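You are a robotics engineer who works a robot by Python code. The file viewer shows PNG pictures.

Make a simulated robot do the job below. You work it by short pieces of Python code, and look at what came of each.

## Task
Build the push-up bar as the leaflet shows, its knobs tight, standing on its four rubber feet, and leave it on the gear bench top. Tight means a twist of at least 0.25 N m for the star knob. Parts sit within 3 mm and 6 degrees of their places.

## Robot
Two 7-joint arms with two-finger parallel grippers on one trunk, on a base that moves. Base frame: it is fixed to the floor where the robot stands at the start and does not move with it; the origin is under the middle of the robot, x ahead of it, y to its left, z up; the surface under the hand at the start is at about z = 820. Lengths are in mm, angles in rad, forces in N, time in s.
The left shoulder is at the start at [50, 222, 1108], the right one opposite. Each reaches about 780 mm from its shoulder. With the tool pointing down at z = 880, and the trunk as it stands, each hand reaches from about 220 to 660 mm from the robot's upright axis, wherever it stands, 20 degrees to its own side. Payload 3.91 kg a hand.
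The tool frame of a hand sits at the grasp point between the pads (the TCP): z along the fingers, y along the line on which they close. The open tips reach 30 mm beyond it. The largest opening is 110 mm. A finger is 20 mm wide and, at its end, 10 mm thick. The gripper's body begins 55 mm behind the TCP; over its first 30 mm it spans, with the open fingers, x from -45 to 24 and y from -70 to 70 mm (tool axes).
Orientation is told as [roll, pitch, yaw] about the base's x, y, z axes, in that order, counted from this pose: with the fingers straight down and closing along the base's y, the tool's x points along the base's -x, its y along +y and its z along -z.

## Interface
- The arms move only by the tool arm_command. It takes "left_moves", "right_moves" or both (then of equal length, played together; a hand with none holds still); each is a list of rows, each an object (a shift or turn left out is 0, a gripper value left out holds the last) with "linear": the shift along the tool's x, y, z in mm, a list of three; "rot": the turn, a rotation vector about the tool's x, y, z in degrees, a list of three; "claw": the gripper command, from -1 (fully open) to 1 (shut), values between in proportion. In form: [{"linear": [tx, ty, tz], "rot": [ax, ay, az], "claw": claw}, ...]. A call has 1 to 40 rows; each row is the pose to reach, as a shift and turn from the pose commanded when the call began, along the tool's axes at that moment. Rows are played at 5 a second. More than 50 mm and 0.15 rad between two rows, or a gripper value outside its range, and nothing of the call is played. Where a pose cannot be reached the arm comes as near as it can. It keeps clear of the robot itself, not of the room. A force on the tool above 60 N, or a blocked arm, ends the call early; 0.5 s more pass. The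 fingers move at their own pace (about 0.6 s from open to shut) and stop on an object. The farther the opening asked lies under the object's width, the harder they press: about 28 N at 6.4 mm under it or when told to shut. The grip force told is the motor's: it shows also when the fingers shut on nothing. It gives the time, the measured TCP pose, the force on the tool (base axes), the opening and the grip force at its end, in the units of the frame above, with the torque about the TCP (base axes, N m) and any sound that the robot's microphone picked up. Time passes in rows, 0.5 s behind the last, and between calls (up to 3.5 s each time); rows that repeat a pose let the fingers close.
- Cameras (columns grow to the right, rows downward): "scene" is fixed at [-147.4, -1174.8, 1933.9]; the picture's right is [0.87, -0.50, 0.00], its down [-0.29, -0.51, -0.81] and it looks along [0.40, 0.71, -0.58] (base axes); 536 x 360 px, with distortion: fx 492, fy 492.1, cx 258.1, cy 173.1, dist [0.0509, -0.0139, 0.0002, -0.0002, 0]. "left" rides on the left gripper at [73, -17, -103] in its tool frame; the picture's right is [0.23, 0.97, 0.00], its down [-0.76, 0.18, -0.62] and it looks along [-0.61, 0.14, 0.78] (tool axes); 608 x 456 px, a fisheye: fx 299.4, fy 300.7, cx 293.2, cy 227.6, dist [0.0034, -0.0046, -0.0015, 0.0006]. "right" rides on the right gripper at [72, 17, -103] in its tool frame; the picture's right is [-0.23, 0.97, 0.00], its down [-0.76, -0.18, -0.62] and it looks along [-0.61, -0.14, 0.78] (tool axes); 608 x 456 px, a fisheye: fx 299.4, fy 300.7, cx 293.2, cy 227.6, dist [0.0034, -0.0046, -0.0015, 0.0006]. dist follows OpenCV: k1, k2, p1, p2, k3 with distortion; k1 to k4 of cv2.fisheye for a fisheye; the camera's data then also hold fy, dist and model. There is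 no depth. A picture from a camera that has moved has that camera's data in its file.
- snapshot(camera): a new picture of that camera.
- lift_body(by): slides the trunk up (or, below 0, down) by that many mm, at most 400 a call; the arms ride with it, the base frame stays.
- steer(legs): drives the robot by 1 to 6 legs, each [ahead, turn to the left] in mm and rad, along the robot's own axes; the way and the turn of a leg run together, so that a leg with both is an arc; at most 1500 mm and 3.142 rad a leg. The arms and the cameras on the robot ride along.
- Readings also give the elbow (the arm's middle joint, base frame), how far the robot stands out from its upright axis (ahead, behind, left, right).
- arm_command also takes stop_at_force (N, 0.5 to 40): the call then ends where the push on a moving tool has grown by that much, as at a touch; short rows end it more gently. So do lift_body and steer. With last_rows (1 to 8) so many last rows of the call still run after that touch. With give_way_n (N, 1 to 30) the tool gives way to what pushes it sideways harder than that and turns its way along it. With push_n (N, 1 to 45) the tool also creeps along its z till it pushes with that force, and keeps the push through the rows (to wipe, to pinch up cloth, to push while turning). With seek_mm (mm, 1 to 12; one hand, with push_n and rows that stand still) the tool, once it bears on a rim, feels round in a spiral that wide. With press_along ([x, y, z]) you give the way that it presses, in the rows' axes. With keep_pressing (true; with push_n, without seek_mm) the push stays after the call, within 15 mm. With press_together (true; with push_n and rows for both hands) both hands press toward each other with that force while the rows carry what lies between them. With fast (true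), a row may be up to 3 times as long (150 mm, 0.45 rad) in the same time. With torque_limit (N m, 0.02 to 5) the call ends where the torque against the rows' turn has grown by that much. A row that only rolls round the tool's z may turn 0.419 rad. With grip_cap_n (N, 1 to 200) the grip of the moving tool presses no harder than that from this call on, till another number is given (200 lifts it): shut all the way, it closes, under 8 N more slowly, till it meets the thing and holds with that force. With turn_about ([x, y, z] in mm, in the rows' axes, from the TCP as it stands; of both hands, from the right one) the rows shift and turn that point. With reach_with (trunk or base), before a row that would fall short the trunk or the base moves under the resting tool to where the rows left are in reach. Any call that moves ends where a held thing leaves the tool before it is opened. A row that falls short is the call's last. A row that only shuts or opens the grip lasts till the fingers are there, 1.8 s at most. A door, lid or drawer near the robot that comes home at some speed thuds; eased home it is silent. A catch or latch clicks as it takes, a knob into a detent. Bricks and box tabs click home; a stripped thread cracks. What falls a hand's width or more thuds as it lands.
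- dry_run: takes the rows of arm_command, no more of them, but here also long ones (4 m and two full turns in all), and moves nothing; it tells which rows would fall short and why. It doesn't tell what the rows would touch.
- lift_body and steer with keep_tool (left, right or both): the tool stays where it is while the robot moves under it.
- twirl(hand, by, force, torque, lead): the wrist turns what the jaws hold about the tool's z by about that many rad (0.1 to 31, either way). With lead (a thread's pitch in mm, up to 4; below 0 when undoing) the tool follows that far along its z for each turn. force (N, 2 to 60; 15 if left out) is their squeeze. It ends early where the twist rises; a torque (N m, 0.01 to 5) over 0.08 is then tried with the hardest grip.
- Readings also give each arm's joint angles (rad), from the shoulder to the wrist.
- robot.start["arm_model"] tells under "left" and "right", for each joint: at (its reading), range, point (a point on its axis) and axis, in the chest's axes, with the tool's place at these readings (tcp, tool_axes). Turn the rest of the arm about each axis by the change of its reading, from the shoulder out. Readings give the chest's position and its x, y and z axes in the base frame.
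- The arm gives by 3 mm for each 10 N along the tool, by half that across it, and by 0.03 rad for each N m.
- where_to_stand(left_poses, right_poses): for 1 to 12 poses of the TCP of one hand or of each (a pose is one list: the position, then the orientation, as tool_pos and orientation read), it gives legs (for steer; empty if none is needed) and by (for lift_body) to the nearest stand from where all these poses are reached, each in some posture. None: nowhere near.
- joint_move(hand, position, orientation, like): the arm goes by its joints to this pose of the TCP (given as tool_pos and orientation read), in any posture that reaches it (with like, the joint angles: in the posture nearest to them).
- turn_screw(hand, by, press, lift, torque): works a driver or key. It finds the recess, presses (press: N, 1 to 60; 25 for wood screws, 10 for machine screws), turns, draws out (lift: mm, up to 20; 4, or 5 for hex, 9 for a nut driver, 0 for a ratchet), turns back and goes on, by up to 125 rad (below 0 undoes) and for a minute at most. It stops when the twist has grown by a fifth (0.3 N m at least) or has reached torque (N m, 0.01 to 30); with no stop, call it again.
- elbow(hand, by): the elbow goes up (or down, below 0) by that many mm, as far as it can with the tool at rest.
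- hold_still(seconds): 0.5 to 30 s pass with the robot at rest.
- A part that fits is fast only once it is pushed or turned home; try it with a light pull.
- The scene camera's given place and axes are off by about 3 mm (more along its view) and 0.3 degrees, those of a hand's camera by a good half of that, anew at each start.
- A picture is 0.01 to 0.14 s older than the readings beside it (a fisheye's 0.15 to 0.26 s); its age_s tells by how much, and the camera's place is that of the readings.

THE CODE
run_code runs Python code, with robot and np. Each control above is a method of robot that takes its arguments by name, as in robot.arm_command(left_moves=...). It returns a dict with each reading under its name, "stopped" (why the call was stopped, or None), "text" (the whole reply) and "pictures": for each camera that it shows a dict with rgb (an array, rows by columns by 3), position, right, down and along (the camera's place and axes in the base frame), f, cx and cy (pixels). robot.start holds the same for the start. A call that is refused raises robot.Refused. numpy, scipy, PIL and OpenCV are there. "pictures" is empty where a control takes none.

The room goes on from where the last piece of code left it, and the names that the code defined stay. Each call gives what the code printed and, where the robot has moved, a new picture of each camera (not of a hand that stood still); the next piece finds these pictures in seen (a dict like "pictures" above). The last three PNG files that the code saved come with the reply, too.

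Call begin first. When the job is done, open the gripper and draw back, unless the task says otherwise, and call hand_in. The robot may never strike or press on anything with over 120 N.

Request:
begin()

```text
The code runs in /workdir/runs/start0.
t: 0.0
left_tool_pos: [417.4, 316.4, 1068.4]
left_orientation: [-0.001, 0.0, 0.0]
left_ft_force: [-0.9, 0.3, -0.2]
left_torque: [0.03, 0.01, -0.04]
left_grip_width: 109.9
left_grasp_force: 0.0
left_joint angles: [-0.543, 2.222, 0.693, 1.74, 2.115, -1.518, 0.543]
left_elbow: [161.2, 449.3, 1262.5]
right_tool_pos: [395.4, -78.7, 1064.2]
right_orientation: [-0.001, -0.002, 0.0]
right_ft_force: [0.6, 0.3, -0.2]
right_torque: [-0.01, 0.03, -0.03]
right_grip_width: 110.0
right_grasp_force: 0.0
right_joint angles: [1.686, 0.457, -1.22, 1.77, -1.377, 1.941, -1.773]
right_elbow: [324.5, -334.4, 1145.9]
trunk travel left (down, up): [-350.0, 132.0]
robot x, y, heading: [2.4, -1.4, -0.001]
stands out: [464.0, 293.0, 525.0, 402.0]
chest position: [-0.1, -0.3, 1108.7]
chest axes: [[1.0, 0.0, 0.0], [0.0, 1.0, 0.0], [0.0, 0.0, 1.0]]
at 0 s; pictures: scene, right, left
```

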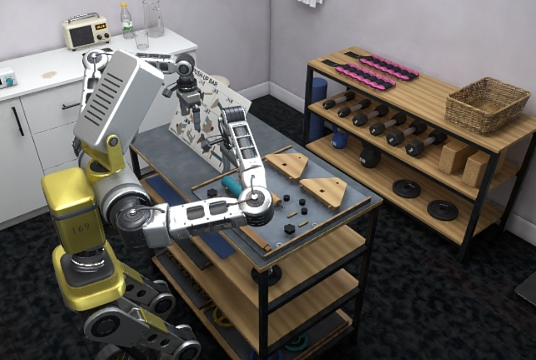

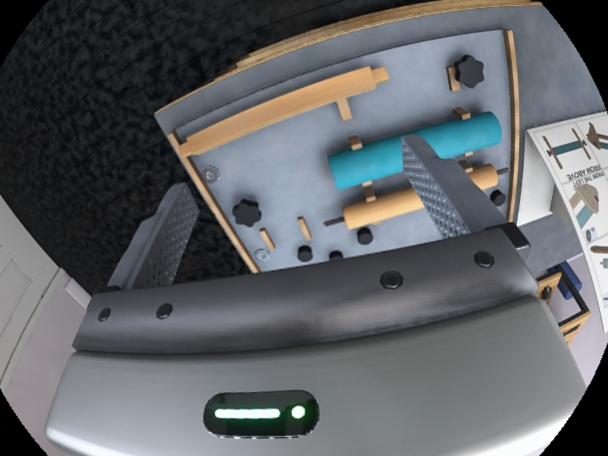

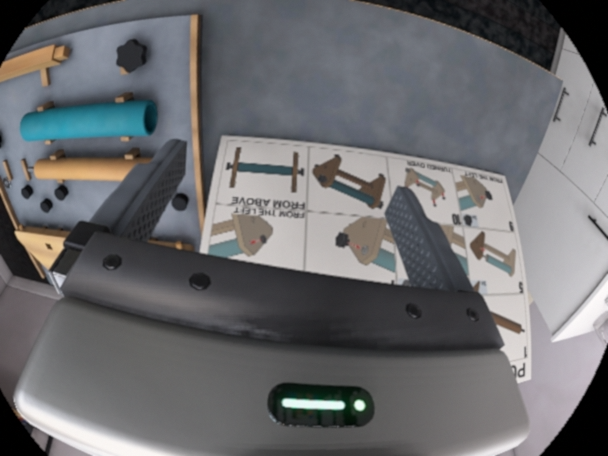

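```python
import numpy as np, cv2, json
from PIL import Image
s=robot.start
print(s.keys())
print(s['text'])
print(s['arm_model'])
for k,v in s['pictures'].items():
    print(k,{a:(b if a!='rgb' else b.shape) for a,b in v.items()})
im=s['pictures']['scene']['rgb']
Image.fromarray(im).crop((120,50,400,290)).resize((1120,960),Image.LANCZOS).save('scene.png')
Image.fromarray(s['pictures']['left']['rgb']).rotate(180).resize((1216,912),Image.LANCZOS).save('l.png')
Image.fromarray(s['pictures']['right']['rgb']).rotate(180).resize((1216,912),Image.LANCZOS).save('r.png')
```

```text
dict_keys(['stopped', 'text', 't', 'left_tool_pos', 'left_orientation', 'left_ft_force', 'left_torque', 'left_grip_width', 'left_grasp_force', 'left_joint angles', 'left_elbow', 'right_tool_pos', 'right_orientation', 'right_ft_force', 'right_torque', 'right_grip_width', 'right_grasp_force', 'right_joint angles', 'right_elbow', 'trunk travel left (down, up)', 'robot x, y, heading', 'stands out', 'chest position', 'chest axes', 'pictures', 'arm_model'])
t: 0.0
left_tool_pos: [417.4, 316.4, 1068.4]
left_orientation: [-0.001, 0.0, 0.0]
left_ft_force: [-0.9, 0.3, -0.2]
left_torque: [0.03, 0.01, -0.04]
left_grip_width: 109.9
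left_grasp_force: 0.0
left_joint angles: [-0.543, 2.222, 0.693, 1.74, 2.115, -1.518, 0.543]
left_elbow: [161.2, 449.3, 1262.5]
right_tool_pos: [395.4, -78.7, 1064.2]
right_orientation: [-0.001, -0.002, 0.0]
right_ft_force: [0.6, 0.3, -0.2]
right_torque: [-0.01, 0.03, -0.03]
right_grip_width: 110.0
right_grasp_force: 0.0
right_joint angles: [1.686, 0.457, -1.22, 1.77, -1.377, 1.941, -1.773]
right_elbow: [324.5, -334.4, 1145.9]
trunk travel left (down, up): [-350.0, 132.0]
robot x, y, heading: [2.4, -1.4, -0.001]
stands out: [464.0, 293.0, 525.0, 402.0]
chest position: [-0.1, -0.3, 1108.7]
chest axes: [[1.0, 0.0, 0.0], [0.0, 1.0, 0.0], [0.0, 0.0, 1.0]]
{'left': {'at': [-0.5435, 2.2218, 0.6922, 1.74062, 2.11516, -1.51879, 0.54332], 'range': [[-1.15192, 2.96706], [-0.40143, 2.56563], [-2.56563, 2.56563], [0.03491, 2.51327], [-2.86234, 2.86234], [-2.00713, 2.00713], [-3.00197, 3.00197]], 'point': [[50.0, 157.8, 0.0], [50.0, 222.2, 0.0], [78.0, 293.3, 46.3], [161.7, 451.2, 155.1], [249.8, 418.1, 160.7], [417.3, 317.1, 150.6], [417.3, 317.1, 95.6]], 'axis': [[0.0, -1.0, 0.0], [0.8559, 0.0, -0.5171], [-0.3133, -0.7955, -0.5187], [0.2297, 0.4665, -0.8542], [-0.8553, 0.5156, 0.0516], [-0.5163, -0.8564, -0.0002], [-0.0004, 0.0, 1.0]], 'slides': [False, False, False, False, False, False, False], 'tcp': [417.4, 317.1, -39.4], 'tool_axes': [[-1.0, -0.0009, -0.0004], [-0.0009, 1.0, 0.0], [0.0004, 0.0, -1.0]]}, 'right': {'at': [1.68669, 0.45728, -1.21929, 1.77029, -1.37741, 1.94081, -1.77343], 'range': [[-1.15192, 2.96706], [-0.40143, 2.56563], [-2.56563, 2.56563], [0.03491, 2.51327], [-2.86234, 2.86234], [-2.00713, 2.00713], [-3.00197, 3.00197]], 'point': [[50.0, -157.8, 0.0], [50.0, -222.2, 0.0], [129.6, -261.7, 9.3], [322.7, -336.8, 38.7], [358.9, -258.0, 75.6], [395.7, -79.1, 146.4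], [395.7, -79.1, 91.4]], 'axis': [[0.0, -1.0, 0.0], [0.1157, 0.0, -0.9933], [0.8912, -0.4416, 0.1038], [-0.2596, -0.309, 0.9149], [0.1879, 0.9132, 0.3617], [-0.9795, 0.2015, 0.0002], [-0.0001, 0.0002, -1.0]], 'slides': [False, False, False, False, False, False, False], 'tcp': [395.7, -79.1, -43.6], 'tool_axes': [[-1.0, 0.0002, 0.0001], [0.0002, 1.0, 0.0002], [-0.0001, 0.0002, -1.0]]}}
scene {'position': array([ -147.4, -1174.8,  1933.9]), 'right': array([ 0.8687, -0.4954,  0.    ]), 'down': array([-0.2882, -0.5054, -0.8133]), 'along': array([ 0.4029,  0.7065, -0.5818]), 'f': 492.0, 'cx': 258.1, 'cy': 173.1, 'fy': 492.1, 'dist': array([ 0.0509, -0.0139,  0.0002, -0.0002,  0.    ]), 'model': 'radial', 'age_s': 0.024, 'rgb': (360, 536, 3)}
right {'position': array([ 323.4,  -61.5, 1168. ]), 'right': array([ 2.261e-01,  9.741e-01, -4.000e-04]), 'down': array([ 0.7618, -0.1767,  0.6232]), 'along': array([ 0.607 , -0.1412, -0.7821]), 'f': 299.4, 'cx': 293.2, 'cy': 227.6, 'fy': 300.7, 'dist': array([ 0.0034, -0.0046, -0.0015,  0.0006]), 'model': 'fisheye', 'age_s': 0.2, 'rgb': (456, 608, 3)}
left {'position': array([ 344. ,  299.9, 1171.2]), 'right': array([-2.296e-01,  9.732e-01, -2.000e-04]), 'down': array([0.7614, 0.1798, 0.6228]), 'along': array([ 0.6062,  0.1428, -0.7824]), 'f': 299.4, 'cx': 293.2, 'cy': 227.6, 'fy': 300.7, 'dist': array([ 0.0034, -0.0046, -0.0015,  0.0006]), 'model': 'fisheye', 'age_s': 0.188, 'rgb': (456, 608, 3)}
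at 0 s; pictures: scene.png, l.png, r.png
```

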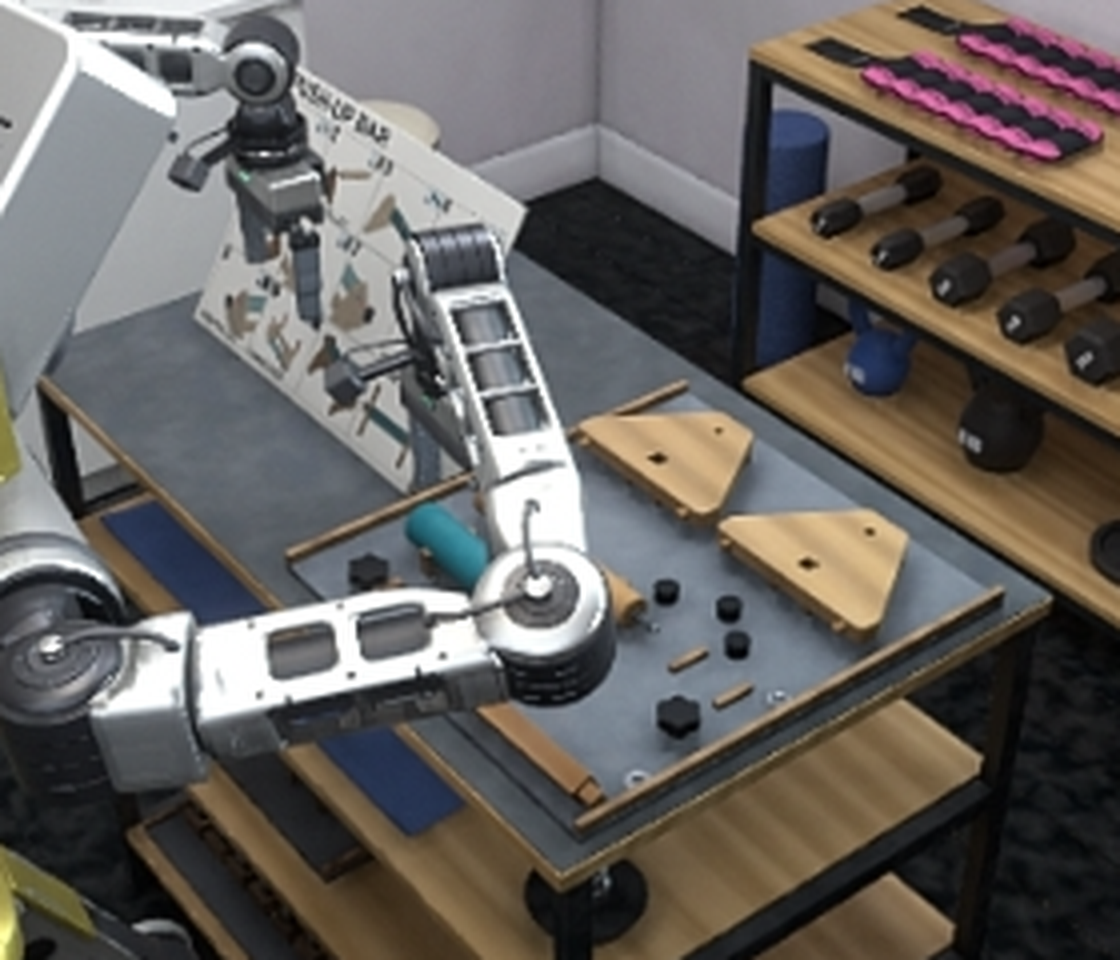

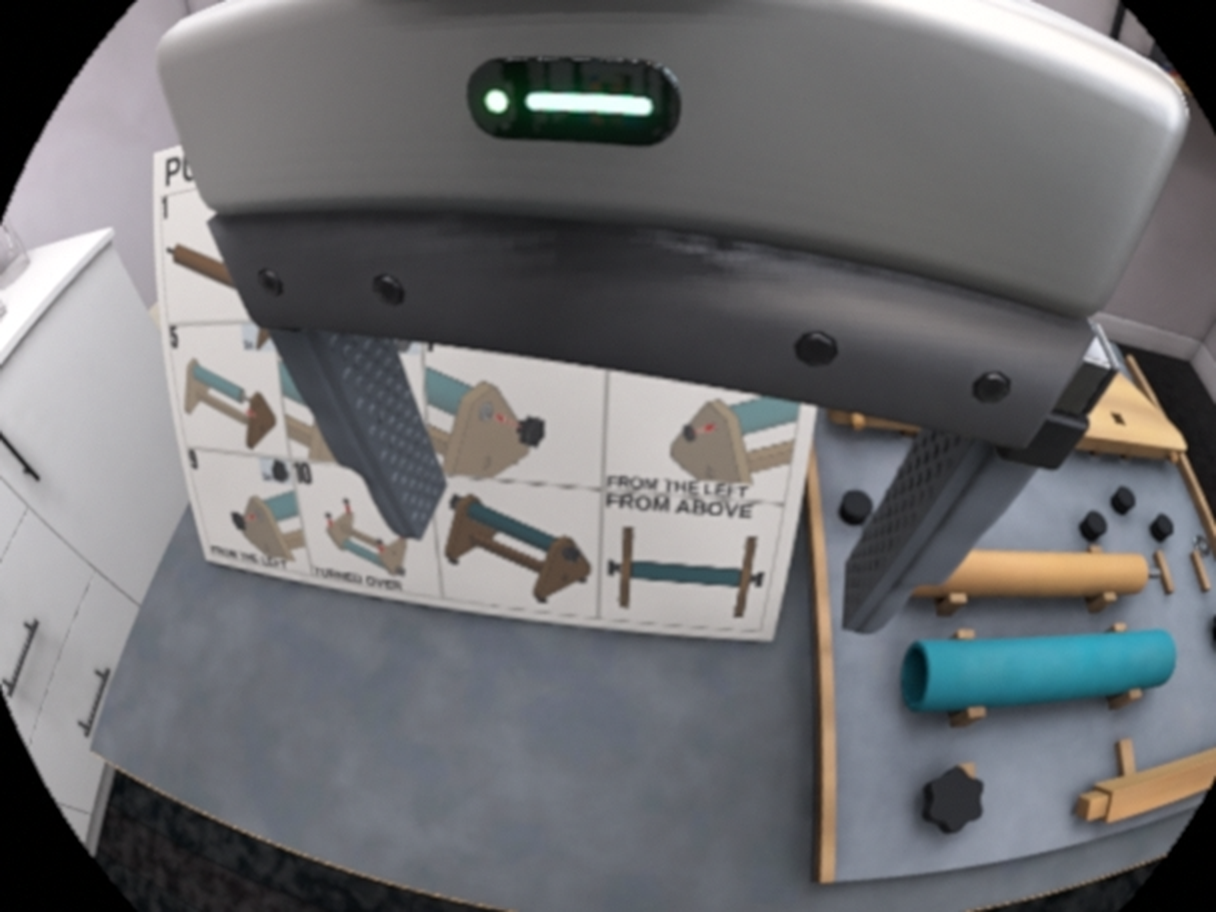

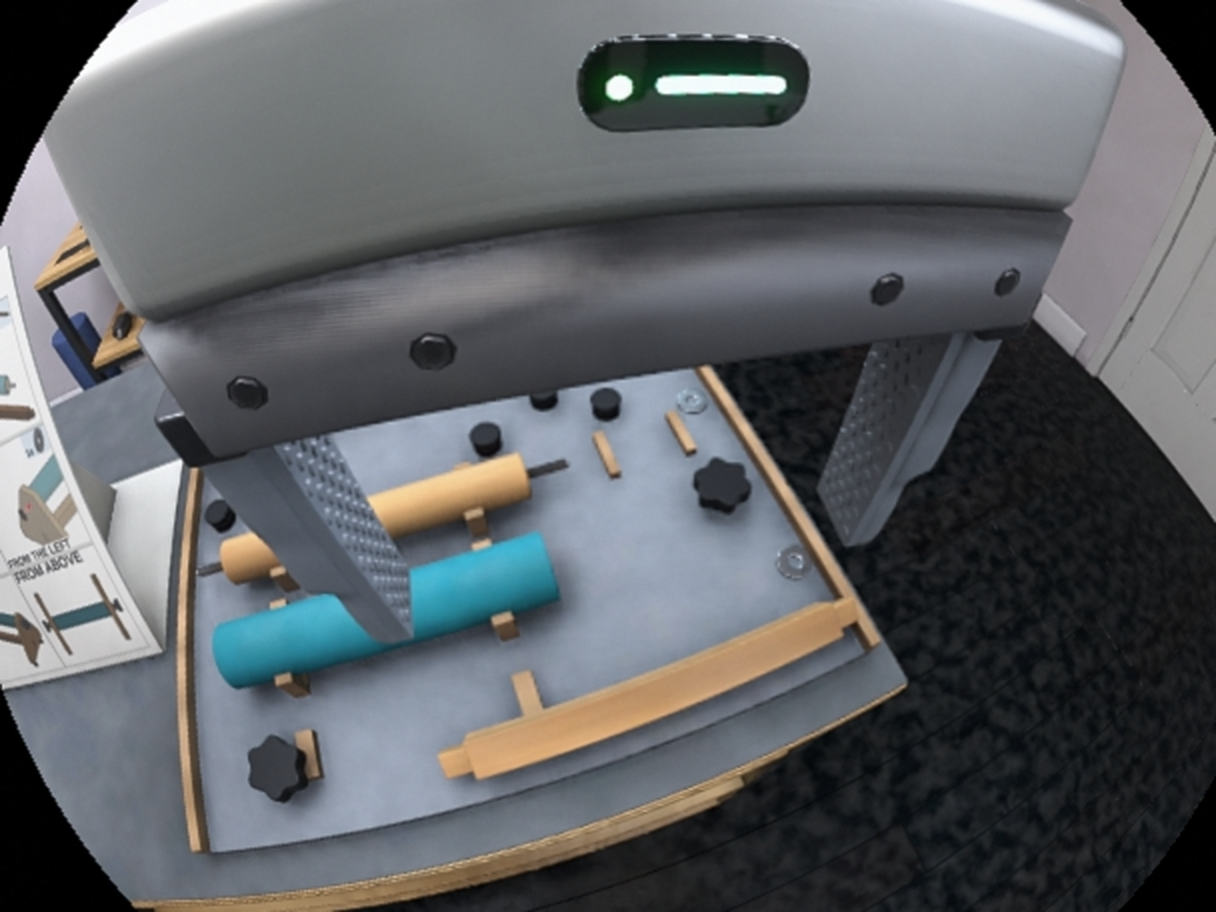

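```python
from scipy.spatial.transform import Rotation as Rot
from PIL import ImageDraw
np.set_printoptions(precision=2,suppress=True,linewidth=160)
R0=np.diag([-1.,1,-1])
A=lambda *a: np.array(a,float)
def unit(v): v=np.array(v,float); return v/np.linalg.norm(v)
def o2R(o): return Rot.from_euler('xyz',o).as_matrix()@R0
def R2o(R): return Rot.from_matrix(R@R0.T).as_euler('xyz').tolist()
def rot(ax,deg): return Rot.from_rotvec(unit(ax)*np.radians(deg)).as_matrix()
X,Y,Z=np.eye(3)
def frame(z,x):
    z=unit(z); x=np.array(x,float); x=unit(x-z*(x@z)); return np.column_stack([x,np.cross(z,x),z])
last=dict(robot.start)
def pose(h): return np.array(last[h+'_tool_pos'],float), o2R(last[h+'_orientation'])
def proj(c,P):
    P=np.asarray(P,float); d=P-c['position']
    x=d@c['right']; y=d@c['down']; z=d@c['along']
    k=c['dist']
    if c['model']=='fisheye':
        r=np.hypot(x,y)+1e-12; th=np.arctan2(r,z); t2=th*th
        td=th*(1+k[0]*t2+k[1]*t2**2+k[2]*t2**3+k[3]*t2**4)
        u=x/r*td; v=y/r*td
    else:
        a=x/z;b=y/z;r2=a*a+b*b; g=1+k[0]*r2+k[1]*r2*r2+k[4]*r2**3
        u=a*g+2*k[2]*a*b+k[3]*(r2+2*a*a); v=b*g+k[2]*(r2+2*b*b)+2*k[3]*a*b
    return np.stack([c['f']*u+c['cx'],c['fy']*v+c['cy']],-1)
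def ray(c,u,v):
    a=(u-c['cx'])/c['f']; b=(v-c['cy'])/c['fy']; k=c['dist']
    if c['model']=='fisheye':
        td=np.hypot(a,b)+1e-12; th=td
        for _ in range(12):
            t2=th*th; th=td/(1+k[0]*t2+k[1]*t2**2+k[2]*t2**3+k[3]*t2**4)
        d=np.sin(th)*(a/td*c['right']+b/td*c['down'])+np.cos(th)*c['along']
    else:
        x,y=a,b
        for _ in range(12):
            r2=x*x+y*y; g=1+k[0]*r2+k[1]*r2*r2; x=a/g;y=b/g
        d=x*c['right']+y*c['down']+c['along']
    return unit(d)
def hitz(c,u,v,z):
    d=ray(c,u,v); return c['position']+d*(z-c['position'][2])/d[2]
def tri(lines):
    M=np.zeros((3,3)); b=np.zeros(3)
    for p,d in lines:
        Q=np.eye(3)-np.outer(d,d); M+=Q; b+=Q@p
    P=np.linalg.solve(M,b)
    return P,[float(np.linalg.norm(np.cross(P-p,d))) for p,d in lines]
def plane_view(c,O,eu,ev,ur,vr,s=2):
    # picture columns along eu, rows along ev
    us=np.arange(ur[0],ur[1],1/s); vs=np.arange(vr[0],vr[1],1/s)
    U,V=np.meshgrid(us,vs); P=np.array(O,float)+U[...,None]*np.array(eu)+V[...,None]*np.array(ev)
    m=proj(c,P).astype(np.float32)
    return cv2.remap(np.ascontiguousarray(c['rgb']),m[...,0],m[...,1],cv2.INTER_CUBIC)
def top(c,z,xr,yr,s=2,grid=50,name=None,lines=True):
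    # up = +x, left = +y
    im=Image.fromarray(plane_view(c,[xr[1],yr[1],z],-Y,-X,(0,yr[1]-yr[0]),(0,xr[1]-xr[0]),s))
    d=ImageDraw.Draw(im,'RGBA')
    if grid:
        for x in np.arange(np.ceil(xr[0]/grid)*grid,xr[1]+1e-6,grid):
            r=(xr[1]-x)*s; d.line([(0,r),(im.width if lines else 12,r)],fill=(255,255,0,90)); d.text((2,r+1),'%g'%x,fill=(255,0,0,255))
        for y in np.arange(np.ceil(yr[0]/grid)*grid,yr[1]+1e-6,grid):
            r=(yr[1]-y)*s; d.line([(r,0),(r,im.height if lines else 12)],fill=(255,255,0,90)); d.text((r+2,2),'%g'%y,fill=(255,0,0,255))
    if name: im.save(name)
    return im
top(s['pictures']['right'],822,(200,750),(-380,200),1.8,50,'a.png')
top(s['pictures']['scene'],822,(200,850),(-400,650),1.1,50,'b.png')
top(s['pictures']['left'],822,(200,750),(-100,650),1.5,50,'c.png')
```

```text
at 0 s; pictures: a.png, b.png, c.png
```

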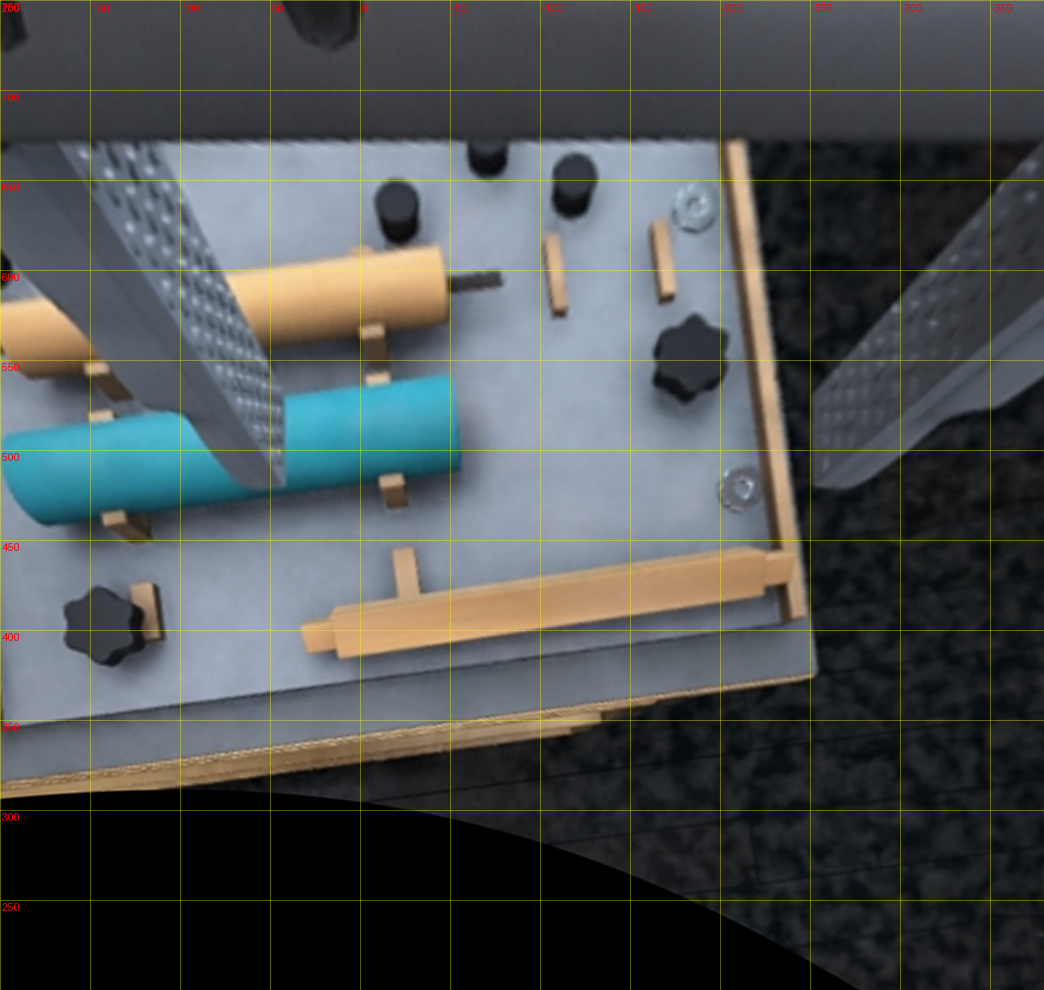

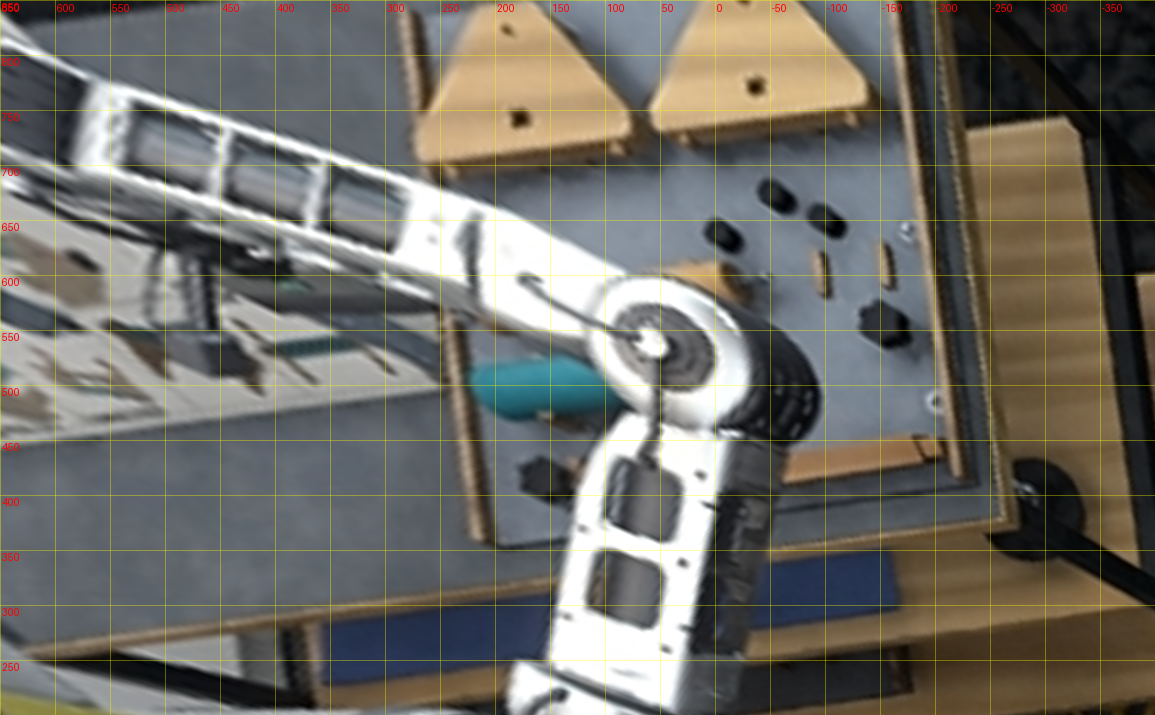

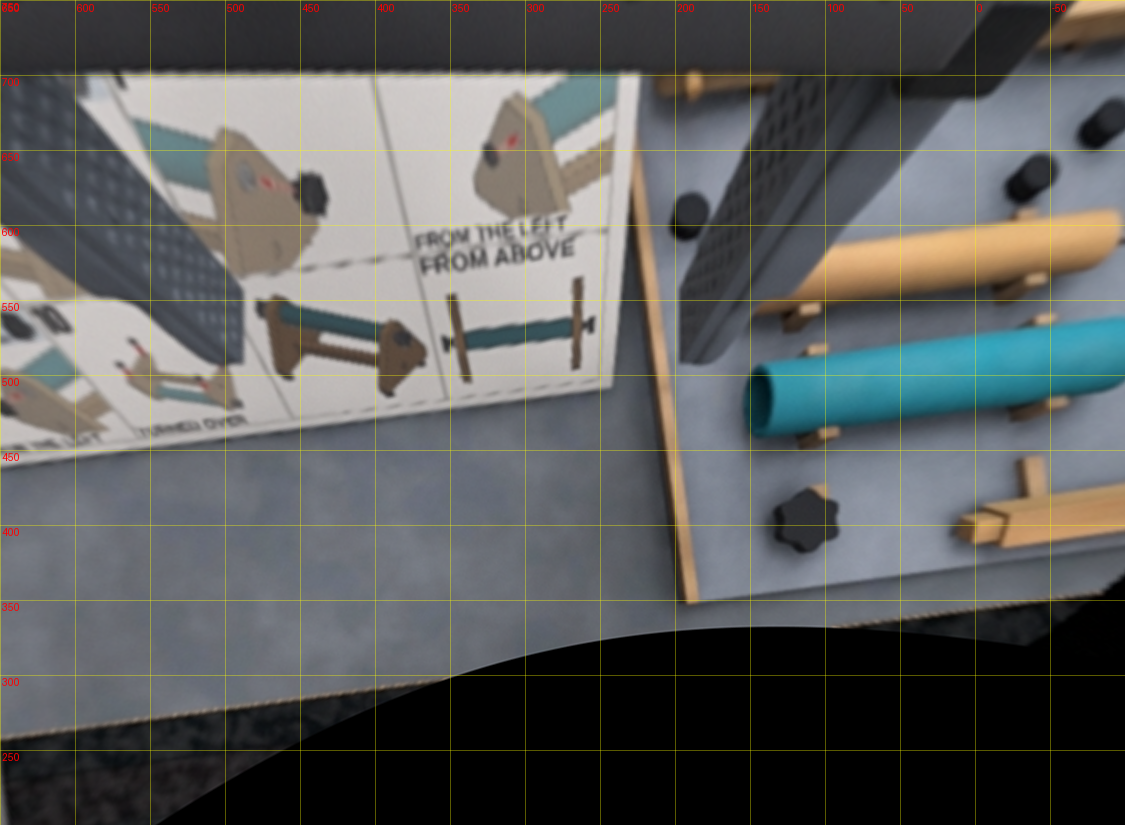

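```python
cl=s['pictures']['left']; cs=s['pictures']['scene']; cr=s['pictures']['right']
f=lambda x,y:(607.25-x/2,455.25-y/2)
print('BL',hitz(cl,*f(207,560),820),'BR',hitz(cl,*f(775,640),820))
print('BL scene',hitz(cs,120+193/4,50+318/4,820))
BL=hitz(cl,*f(207,560),820); BR=hitz(cl,*f(775,640),820)
e=unit(BL-BR); print(e,np.degrees(np.arctan2(-e[0],e[1])))
def hitplane(c,u,v,P,n):
    d=ray(c,u,v); return c['position']+d*((np.array(P)-c['position'])@n)/(d@n)
print('TL',hitplane(cl,*f(153,152),BL,e)); print('TR',hitplane(cs,120+525/4,50+210/4,BR,e))

cmd={h:pose(h) for h in('left','right')}
claw={'left':-1.,'right':-1.}
W2C=lambda w: float(np.clip(1-2*w/110.,-1,1))
def upd(r):
    for k,v in r.items():
        if k!='pictures': last[k]=v
    return r
def show(h,r=None):
    r=r or last
    print(h,'pos',np.array(r[h+'_tool_pos']),'ori',r[h+'_orientation'],'F',r[h+'_ft_force'],'T',r[h+'_torque'],'w',r[h+'_grip_width'],'g',r[h+'_grasp_force'])
def extra(r):
    keys=('t:','left_','right_','trunk travel','robot x','stands out','chest ')
    ex=[l for l in r['text'].split('\n') if l.strip() and not l.startswith(keys)]
    if ex: print('  >>',' | '.join(ex))
def mkrows(h,wps,step=25,astep=0.12,start=None):
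    p0,Rc=start or cmd[h]; rows=[]; p,R=p0,Rc
    for wp in wps:
        q=np.array(wp[0],float) if wp[0] is not None else p
        Q=wp[1] if len(wp)>1 and wp[1] is not None else R
        cw=wp[2] if len(wp)>2 else None
        rv=Rot.from_matrix(R.T@Q).as_rotvec()
        n=max(1,int(np.ceil(np.linalg.norm(q-p)/step-1e-9)),int(np.ceil(np.linalg.norm(rv)/astep-1e-9)))
        for i in range(1,n+1):
            pi=p+(q-p)*i/n; Ri=R@Rot.from_rotvec(rv*i/n).as_matrix()
            rows.append((pi,Ri,cw))
        p,R=q,Q
    return rows
def enc(h,rows):
    p0,Rc=cmd[h]; out=[]
    for p,R,cw in rows:
        d={'linear':(Rc.T@(p-p0)).tolist(),'rot':np.degrees(Rot.from_matrix(Rc.T@R).as_rotvec()).tolist()}
        if cw is not None: d['claw']=float(cw)
        out.append(d)
    return out
def play(h,rows,quiet=False,**kw):
    r=None
    for i in range(0,len(rows),40):
        ch=rows[i:i+40]
        r=upd(robot.arm_command(**{h+'_moves':enc(h,ch)},**kw))
        p,R=pose(h); err=np.linalg.norm(p-ch[-1][0]); ae=np.linalg.norm(Rot.from_matrix(R.T@ch[-1][1]).as_rotvec())
        if r['stopped'] or err>8 or ae>0.08 or any(k in kw for k in('push_n','give_way_n')):
            cmd[h]=(p,R); print('  [stopped=%s err=%.1f ae=%.3f]'%(r['stopped'],err,ae))
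            extra(r); break
        cmd[h]=(ch[-1][0].copy(),ch[-1][1].copy()); extra(r)
    if not quiet: show(h,r)
    return r
def go(h,p=None,R=None,w=None,step=25,astep=0.12,**kw):
    return play(h,mkrows(h,[(p,R,None if w is None else W2C(w))],step,astep),**kw)
def path(h,wps,step=25,astep=0.12,**kw): return play(h,mkrows(h,wps,step,astep),**kw)
def grip(h,w,n=1,**kw):
    p,R=cmd[h]; return play(h,[(p,R,W2C(w))]*n,**kw)
def dry(h,wps):
    r=robot.dry_run(**{h+'_moves':enc(h,mkrows(h,wps,150,0.6))}); print(r['text']); return r
def snap(h):
    r=robot.snapshot(camera=h); return r['pictures'][h]
def sync():
    for h in('left','right'): cmd[h]=pose(h)
def persp(c,target,up=Z,fov=60,size=(1000,1000),name=None):
    a=unit(np.array(target,float)-c['position']); r=unit(np.cross(a,up)); d=np.cross(a,r)
    f=size[0]/2/np.tan(np.radians(fov/2))
    im=plane_view(c,c['position']+a*f,r,d,(-size[0]/2,size[0]/2),(-size[1]/2,size[1]/2),1)
    if name: Image.fromarray(im).save(name)
    return dict(position=c['position'],right=r,down=d,along=a,f=f,fy=f,cx=size[0]/2,cy=size[1]/2,dist=np.zeros(5),model='radial',rgb=im)
```

```text
BL [438.89 660.79 820.  ] BR [493.55 240.24 820.  ]
BL scene [442.58 663.47 820.  ]
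[-0.13  0.99  0.  ] 7.405445904149291
TL [ 588.22  680.2  1083.4 ]
TR [ 641.29  259.44 1084.77]
at 0 s; pictures: none, as the robot has not moved
```

```python
BLf=A(440,662,820); BRf=A(494,241,820); TRf=A(641,259.4,1084.5)
eu=unit(BRf-BLf); ev=unit(BRf-TRf); ev=unit(ev-eu*(ev@eu)); nl=np.cross(ev,eu); print(nl)
TLf=BLf-ev*304
Rb=rot(Z,7.4)
Rl=Rb@rot(Y,-43)@R0
r=go('left',[425,455,1070],Rl)
c=r['pictures']['left']
Image.fromarray(plane_view(c,TLf,eu,ev,(-10,435),(-10,315),3)).save('a.png')
```

```text
[-0.87 -0.11  0.49]
  >> left joints allow a turn about the tool's z of: [3.491, -2.793]
left pos [ 423.2  454.2 1069.5] ori [0.001, -0.755, 0.132] F [0.3, 0.2, 0.2] T [0.01, 0.0, 0.0] w 109.9 g 0.1
Traceback (most recent call last):
  File "code4", line 8, in <module>
    c=r['pictures']['left']
      ~~~~~~~~~~~~~^^^^^^^^
KeyError: 'left'
at 2 s; pictures: scene, left
```

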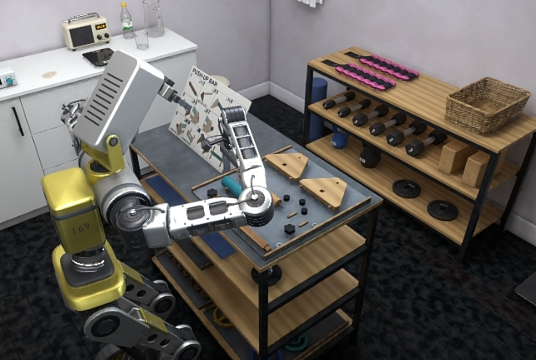

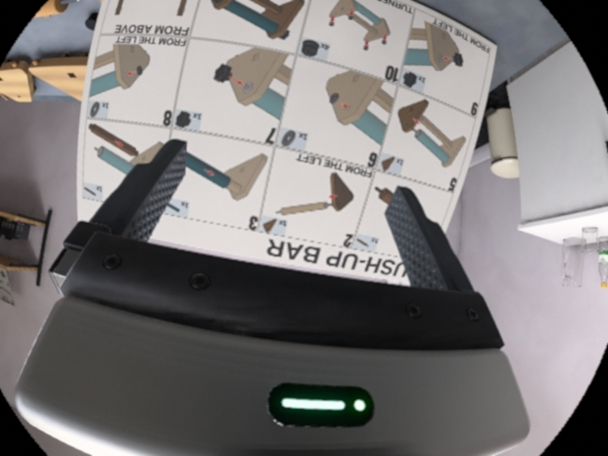

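```python
c=seen['left']
Image.fromarray(plane_view(c,TLf,eu,ev,(-10,435),(-10,315),3)).save('a.png')
```

```text
at 2 s; pictures: a.png
```

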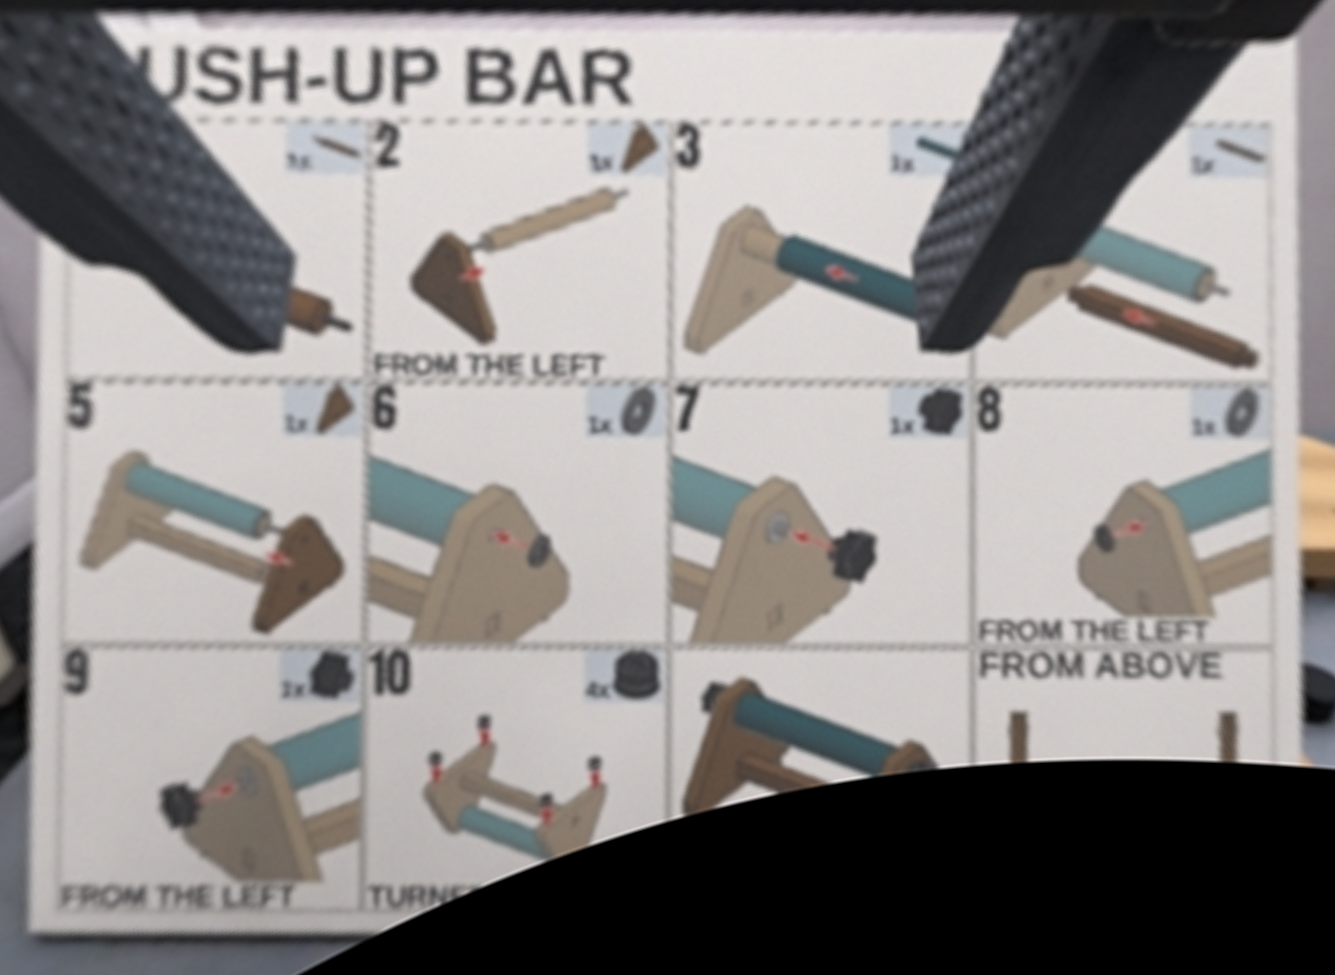

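```python
camt={'left':A(73,-17,-103),'right':A(72,17,-103)}
def leaf(u,v,d=205):
    P=TLf+eu*u+ev*v+nl*d
    return P-Rl@camt['left']
LV=[]
for i,(u,v) in enumerate([(90,110),(300,110),(290,235)]):
    p=leaf(u,v); print(p)
    go('left',p,Rl); robot.hold_still(seconds=0.5); c=snap('left'); LV.append(c)
    Image.fromarray(plane_view(c,TLf,eu,ev,(u-120,u+140),(v-110,v+80),5)).save('abc'[i]+'.png')
```

```text
[ 488.49  594.82 1063.89]
  >> left joints allow a turn about the tool's z of: [2.967, -2.967]
left pos [ 487.6  595.9 1064.3] ori [0.0, -0.753, 0.133] F [-0.3, -0.2, -0.5] T [-0.02, -0.01, -0.03] w 109.9 g 0.0
[ 515.21  386.53 1063.89]
  >> left joints allow a turn about the tool's z of: [3.84, -2.094]
left pos [ 512.7  388.5 1063.5] ori [0.0, -0.753, 0.133] F [0.2, 0.1, -0.5] T [-0.05, 0.05, 0.03] w 109.9 g 0.0
[453.35 388.67 954.83]
  >> left joints allow a turn about the tool's z of: [5.411, -1.92]
left pos [454.9 390.4 953.1] ori [0.0, -0.752, 0.133] F [0.2, -0.6, -0.1] T [0.01, 0.03, -0.01] w 109.9 g 0.1
at 9 s; pictures: scene, left, a.png, b.png, c.png
```

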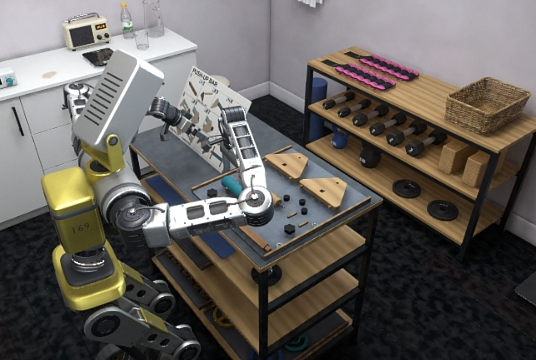

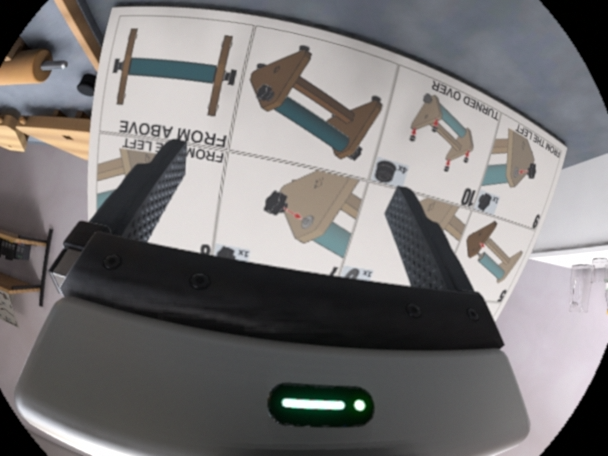

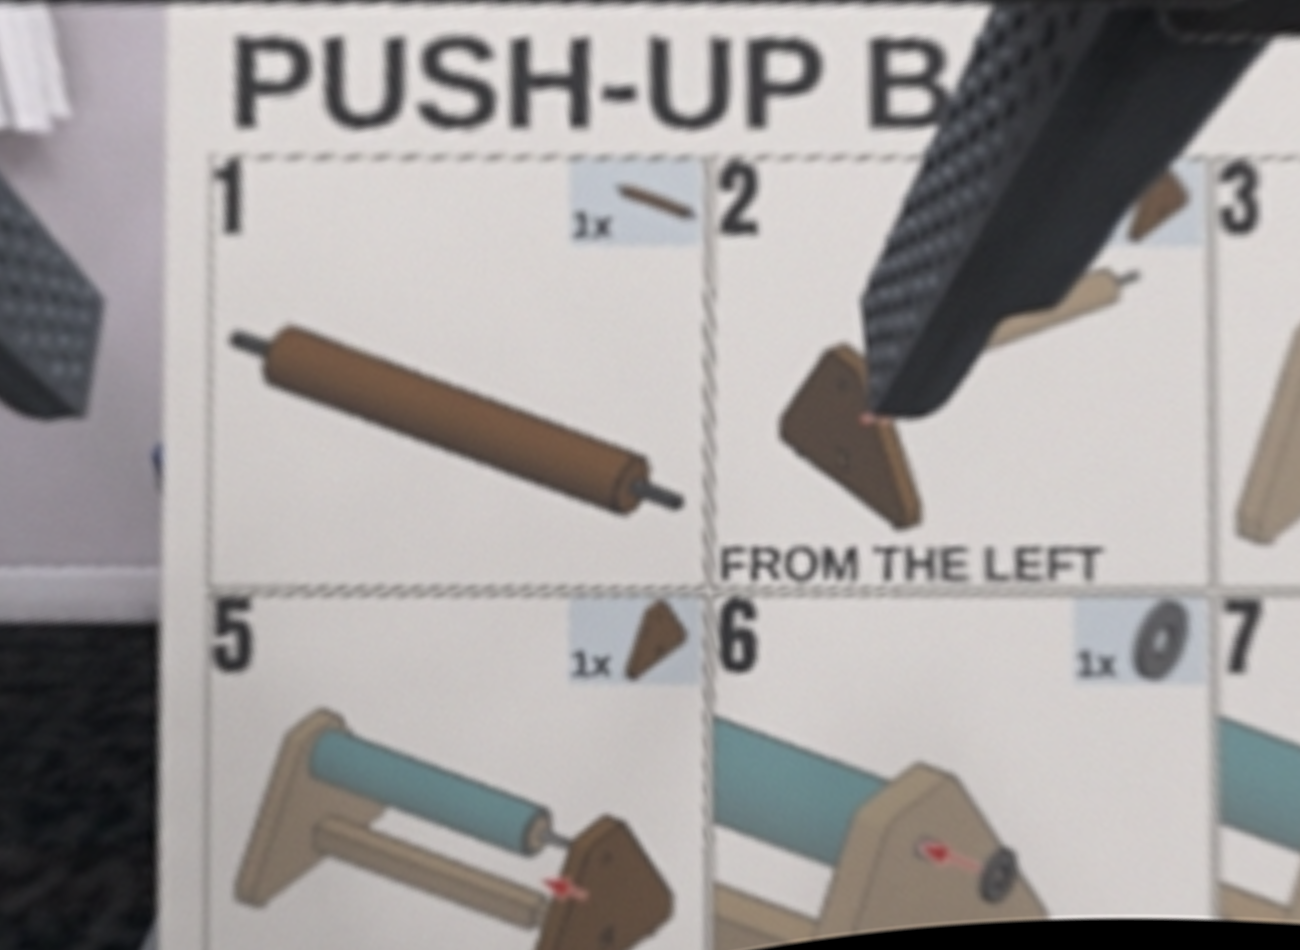

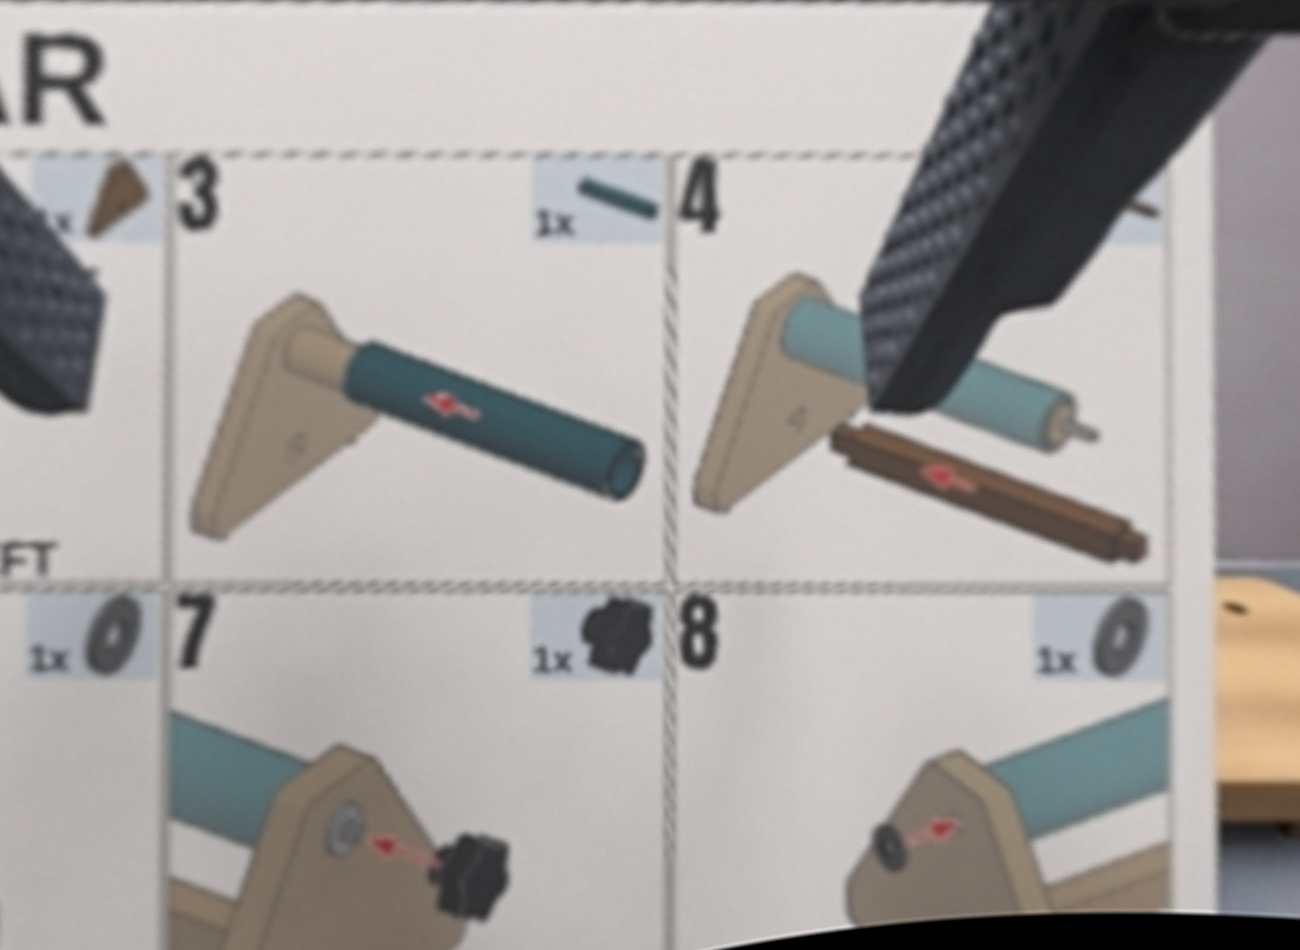

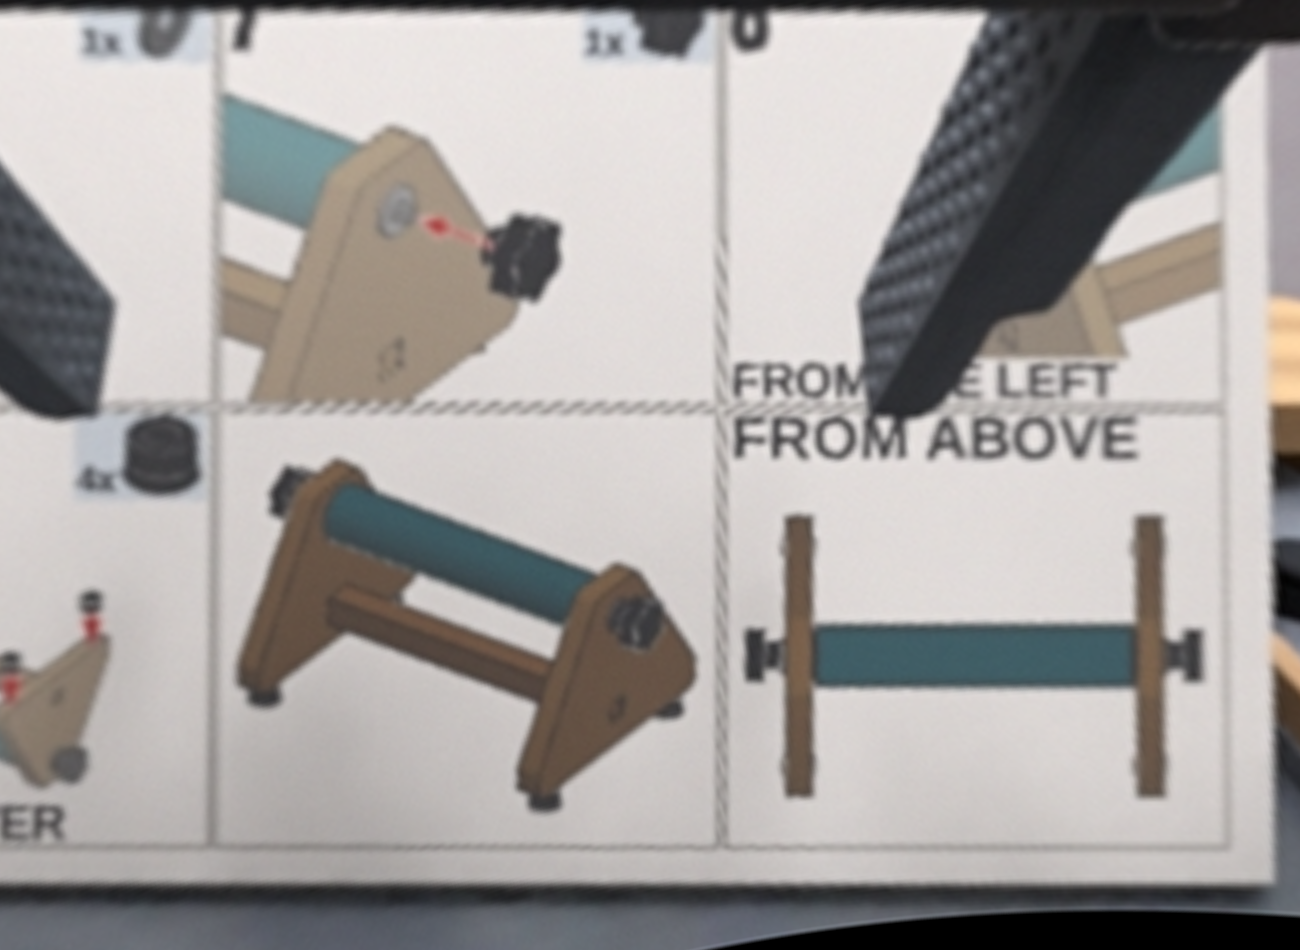

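```python
u,v=140,235
go('left',leaf(u,v,195),Rl); upd(robot.hold_still(seconds=0.5)); show('left'); print(cmd['left'][0]); c=snap('left')
Image.fromarray(plane_view(c,TLf,eu,ev,(0,240),(190,310),6)).save('a.png')
path('left',[([400,450,1070],Rl),([400,330,1100],R0)])
```

```text
>> left joints allow a turn about the tool's z of: [3.142, -5.061]
left pos [441.5 538.7 949.4] ori [-0.001, -0.75, 0.133] F [-0.3, -0.5, -0.1] T [0.02, 0.0, 0.01] w 109.9 g 0.1
left pos [441.6 538.7 949.4] ori [0.001, -0.75, 0.133] F [-0.7, 0.4, -0.4] T [0.05, 0.02, 0.03] w 109.9 g 0.1
[442.92 538.56 949.95]
  >> left joints allow a turn about the tool's z of: [3.665, -2.618]
left pos [ 400.1  330.8 1100.9] ori [-0.002, 0.001, 0.001] F [0.4, 0.7, -0.9] T [-0.01, -0.02, -0.04] w 109.9 g 0.1
at 15 s; pictures: scene, left, a.png
```

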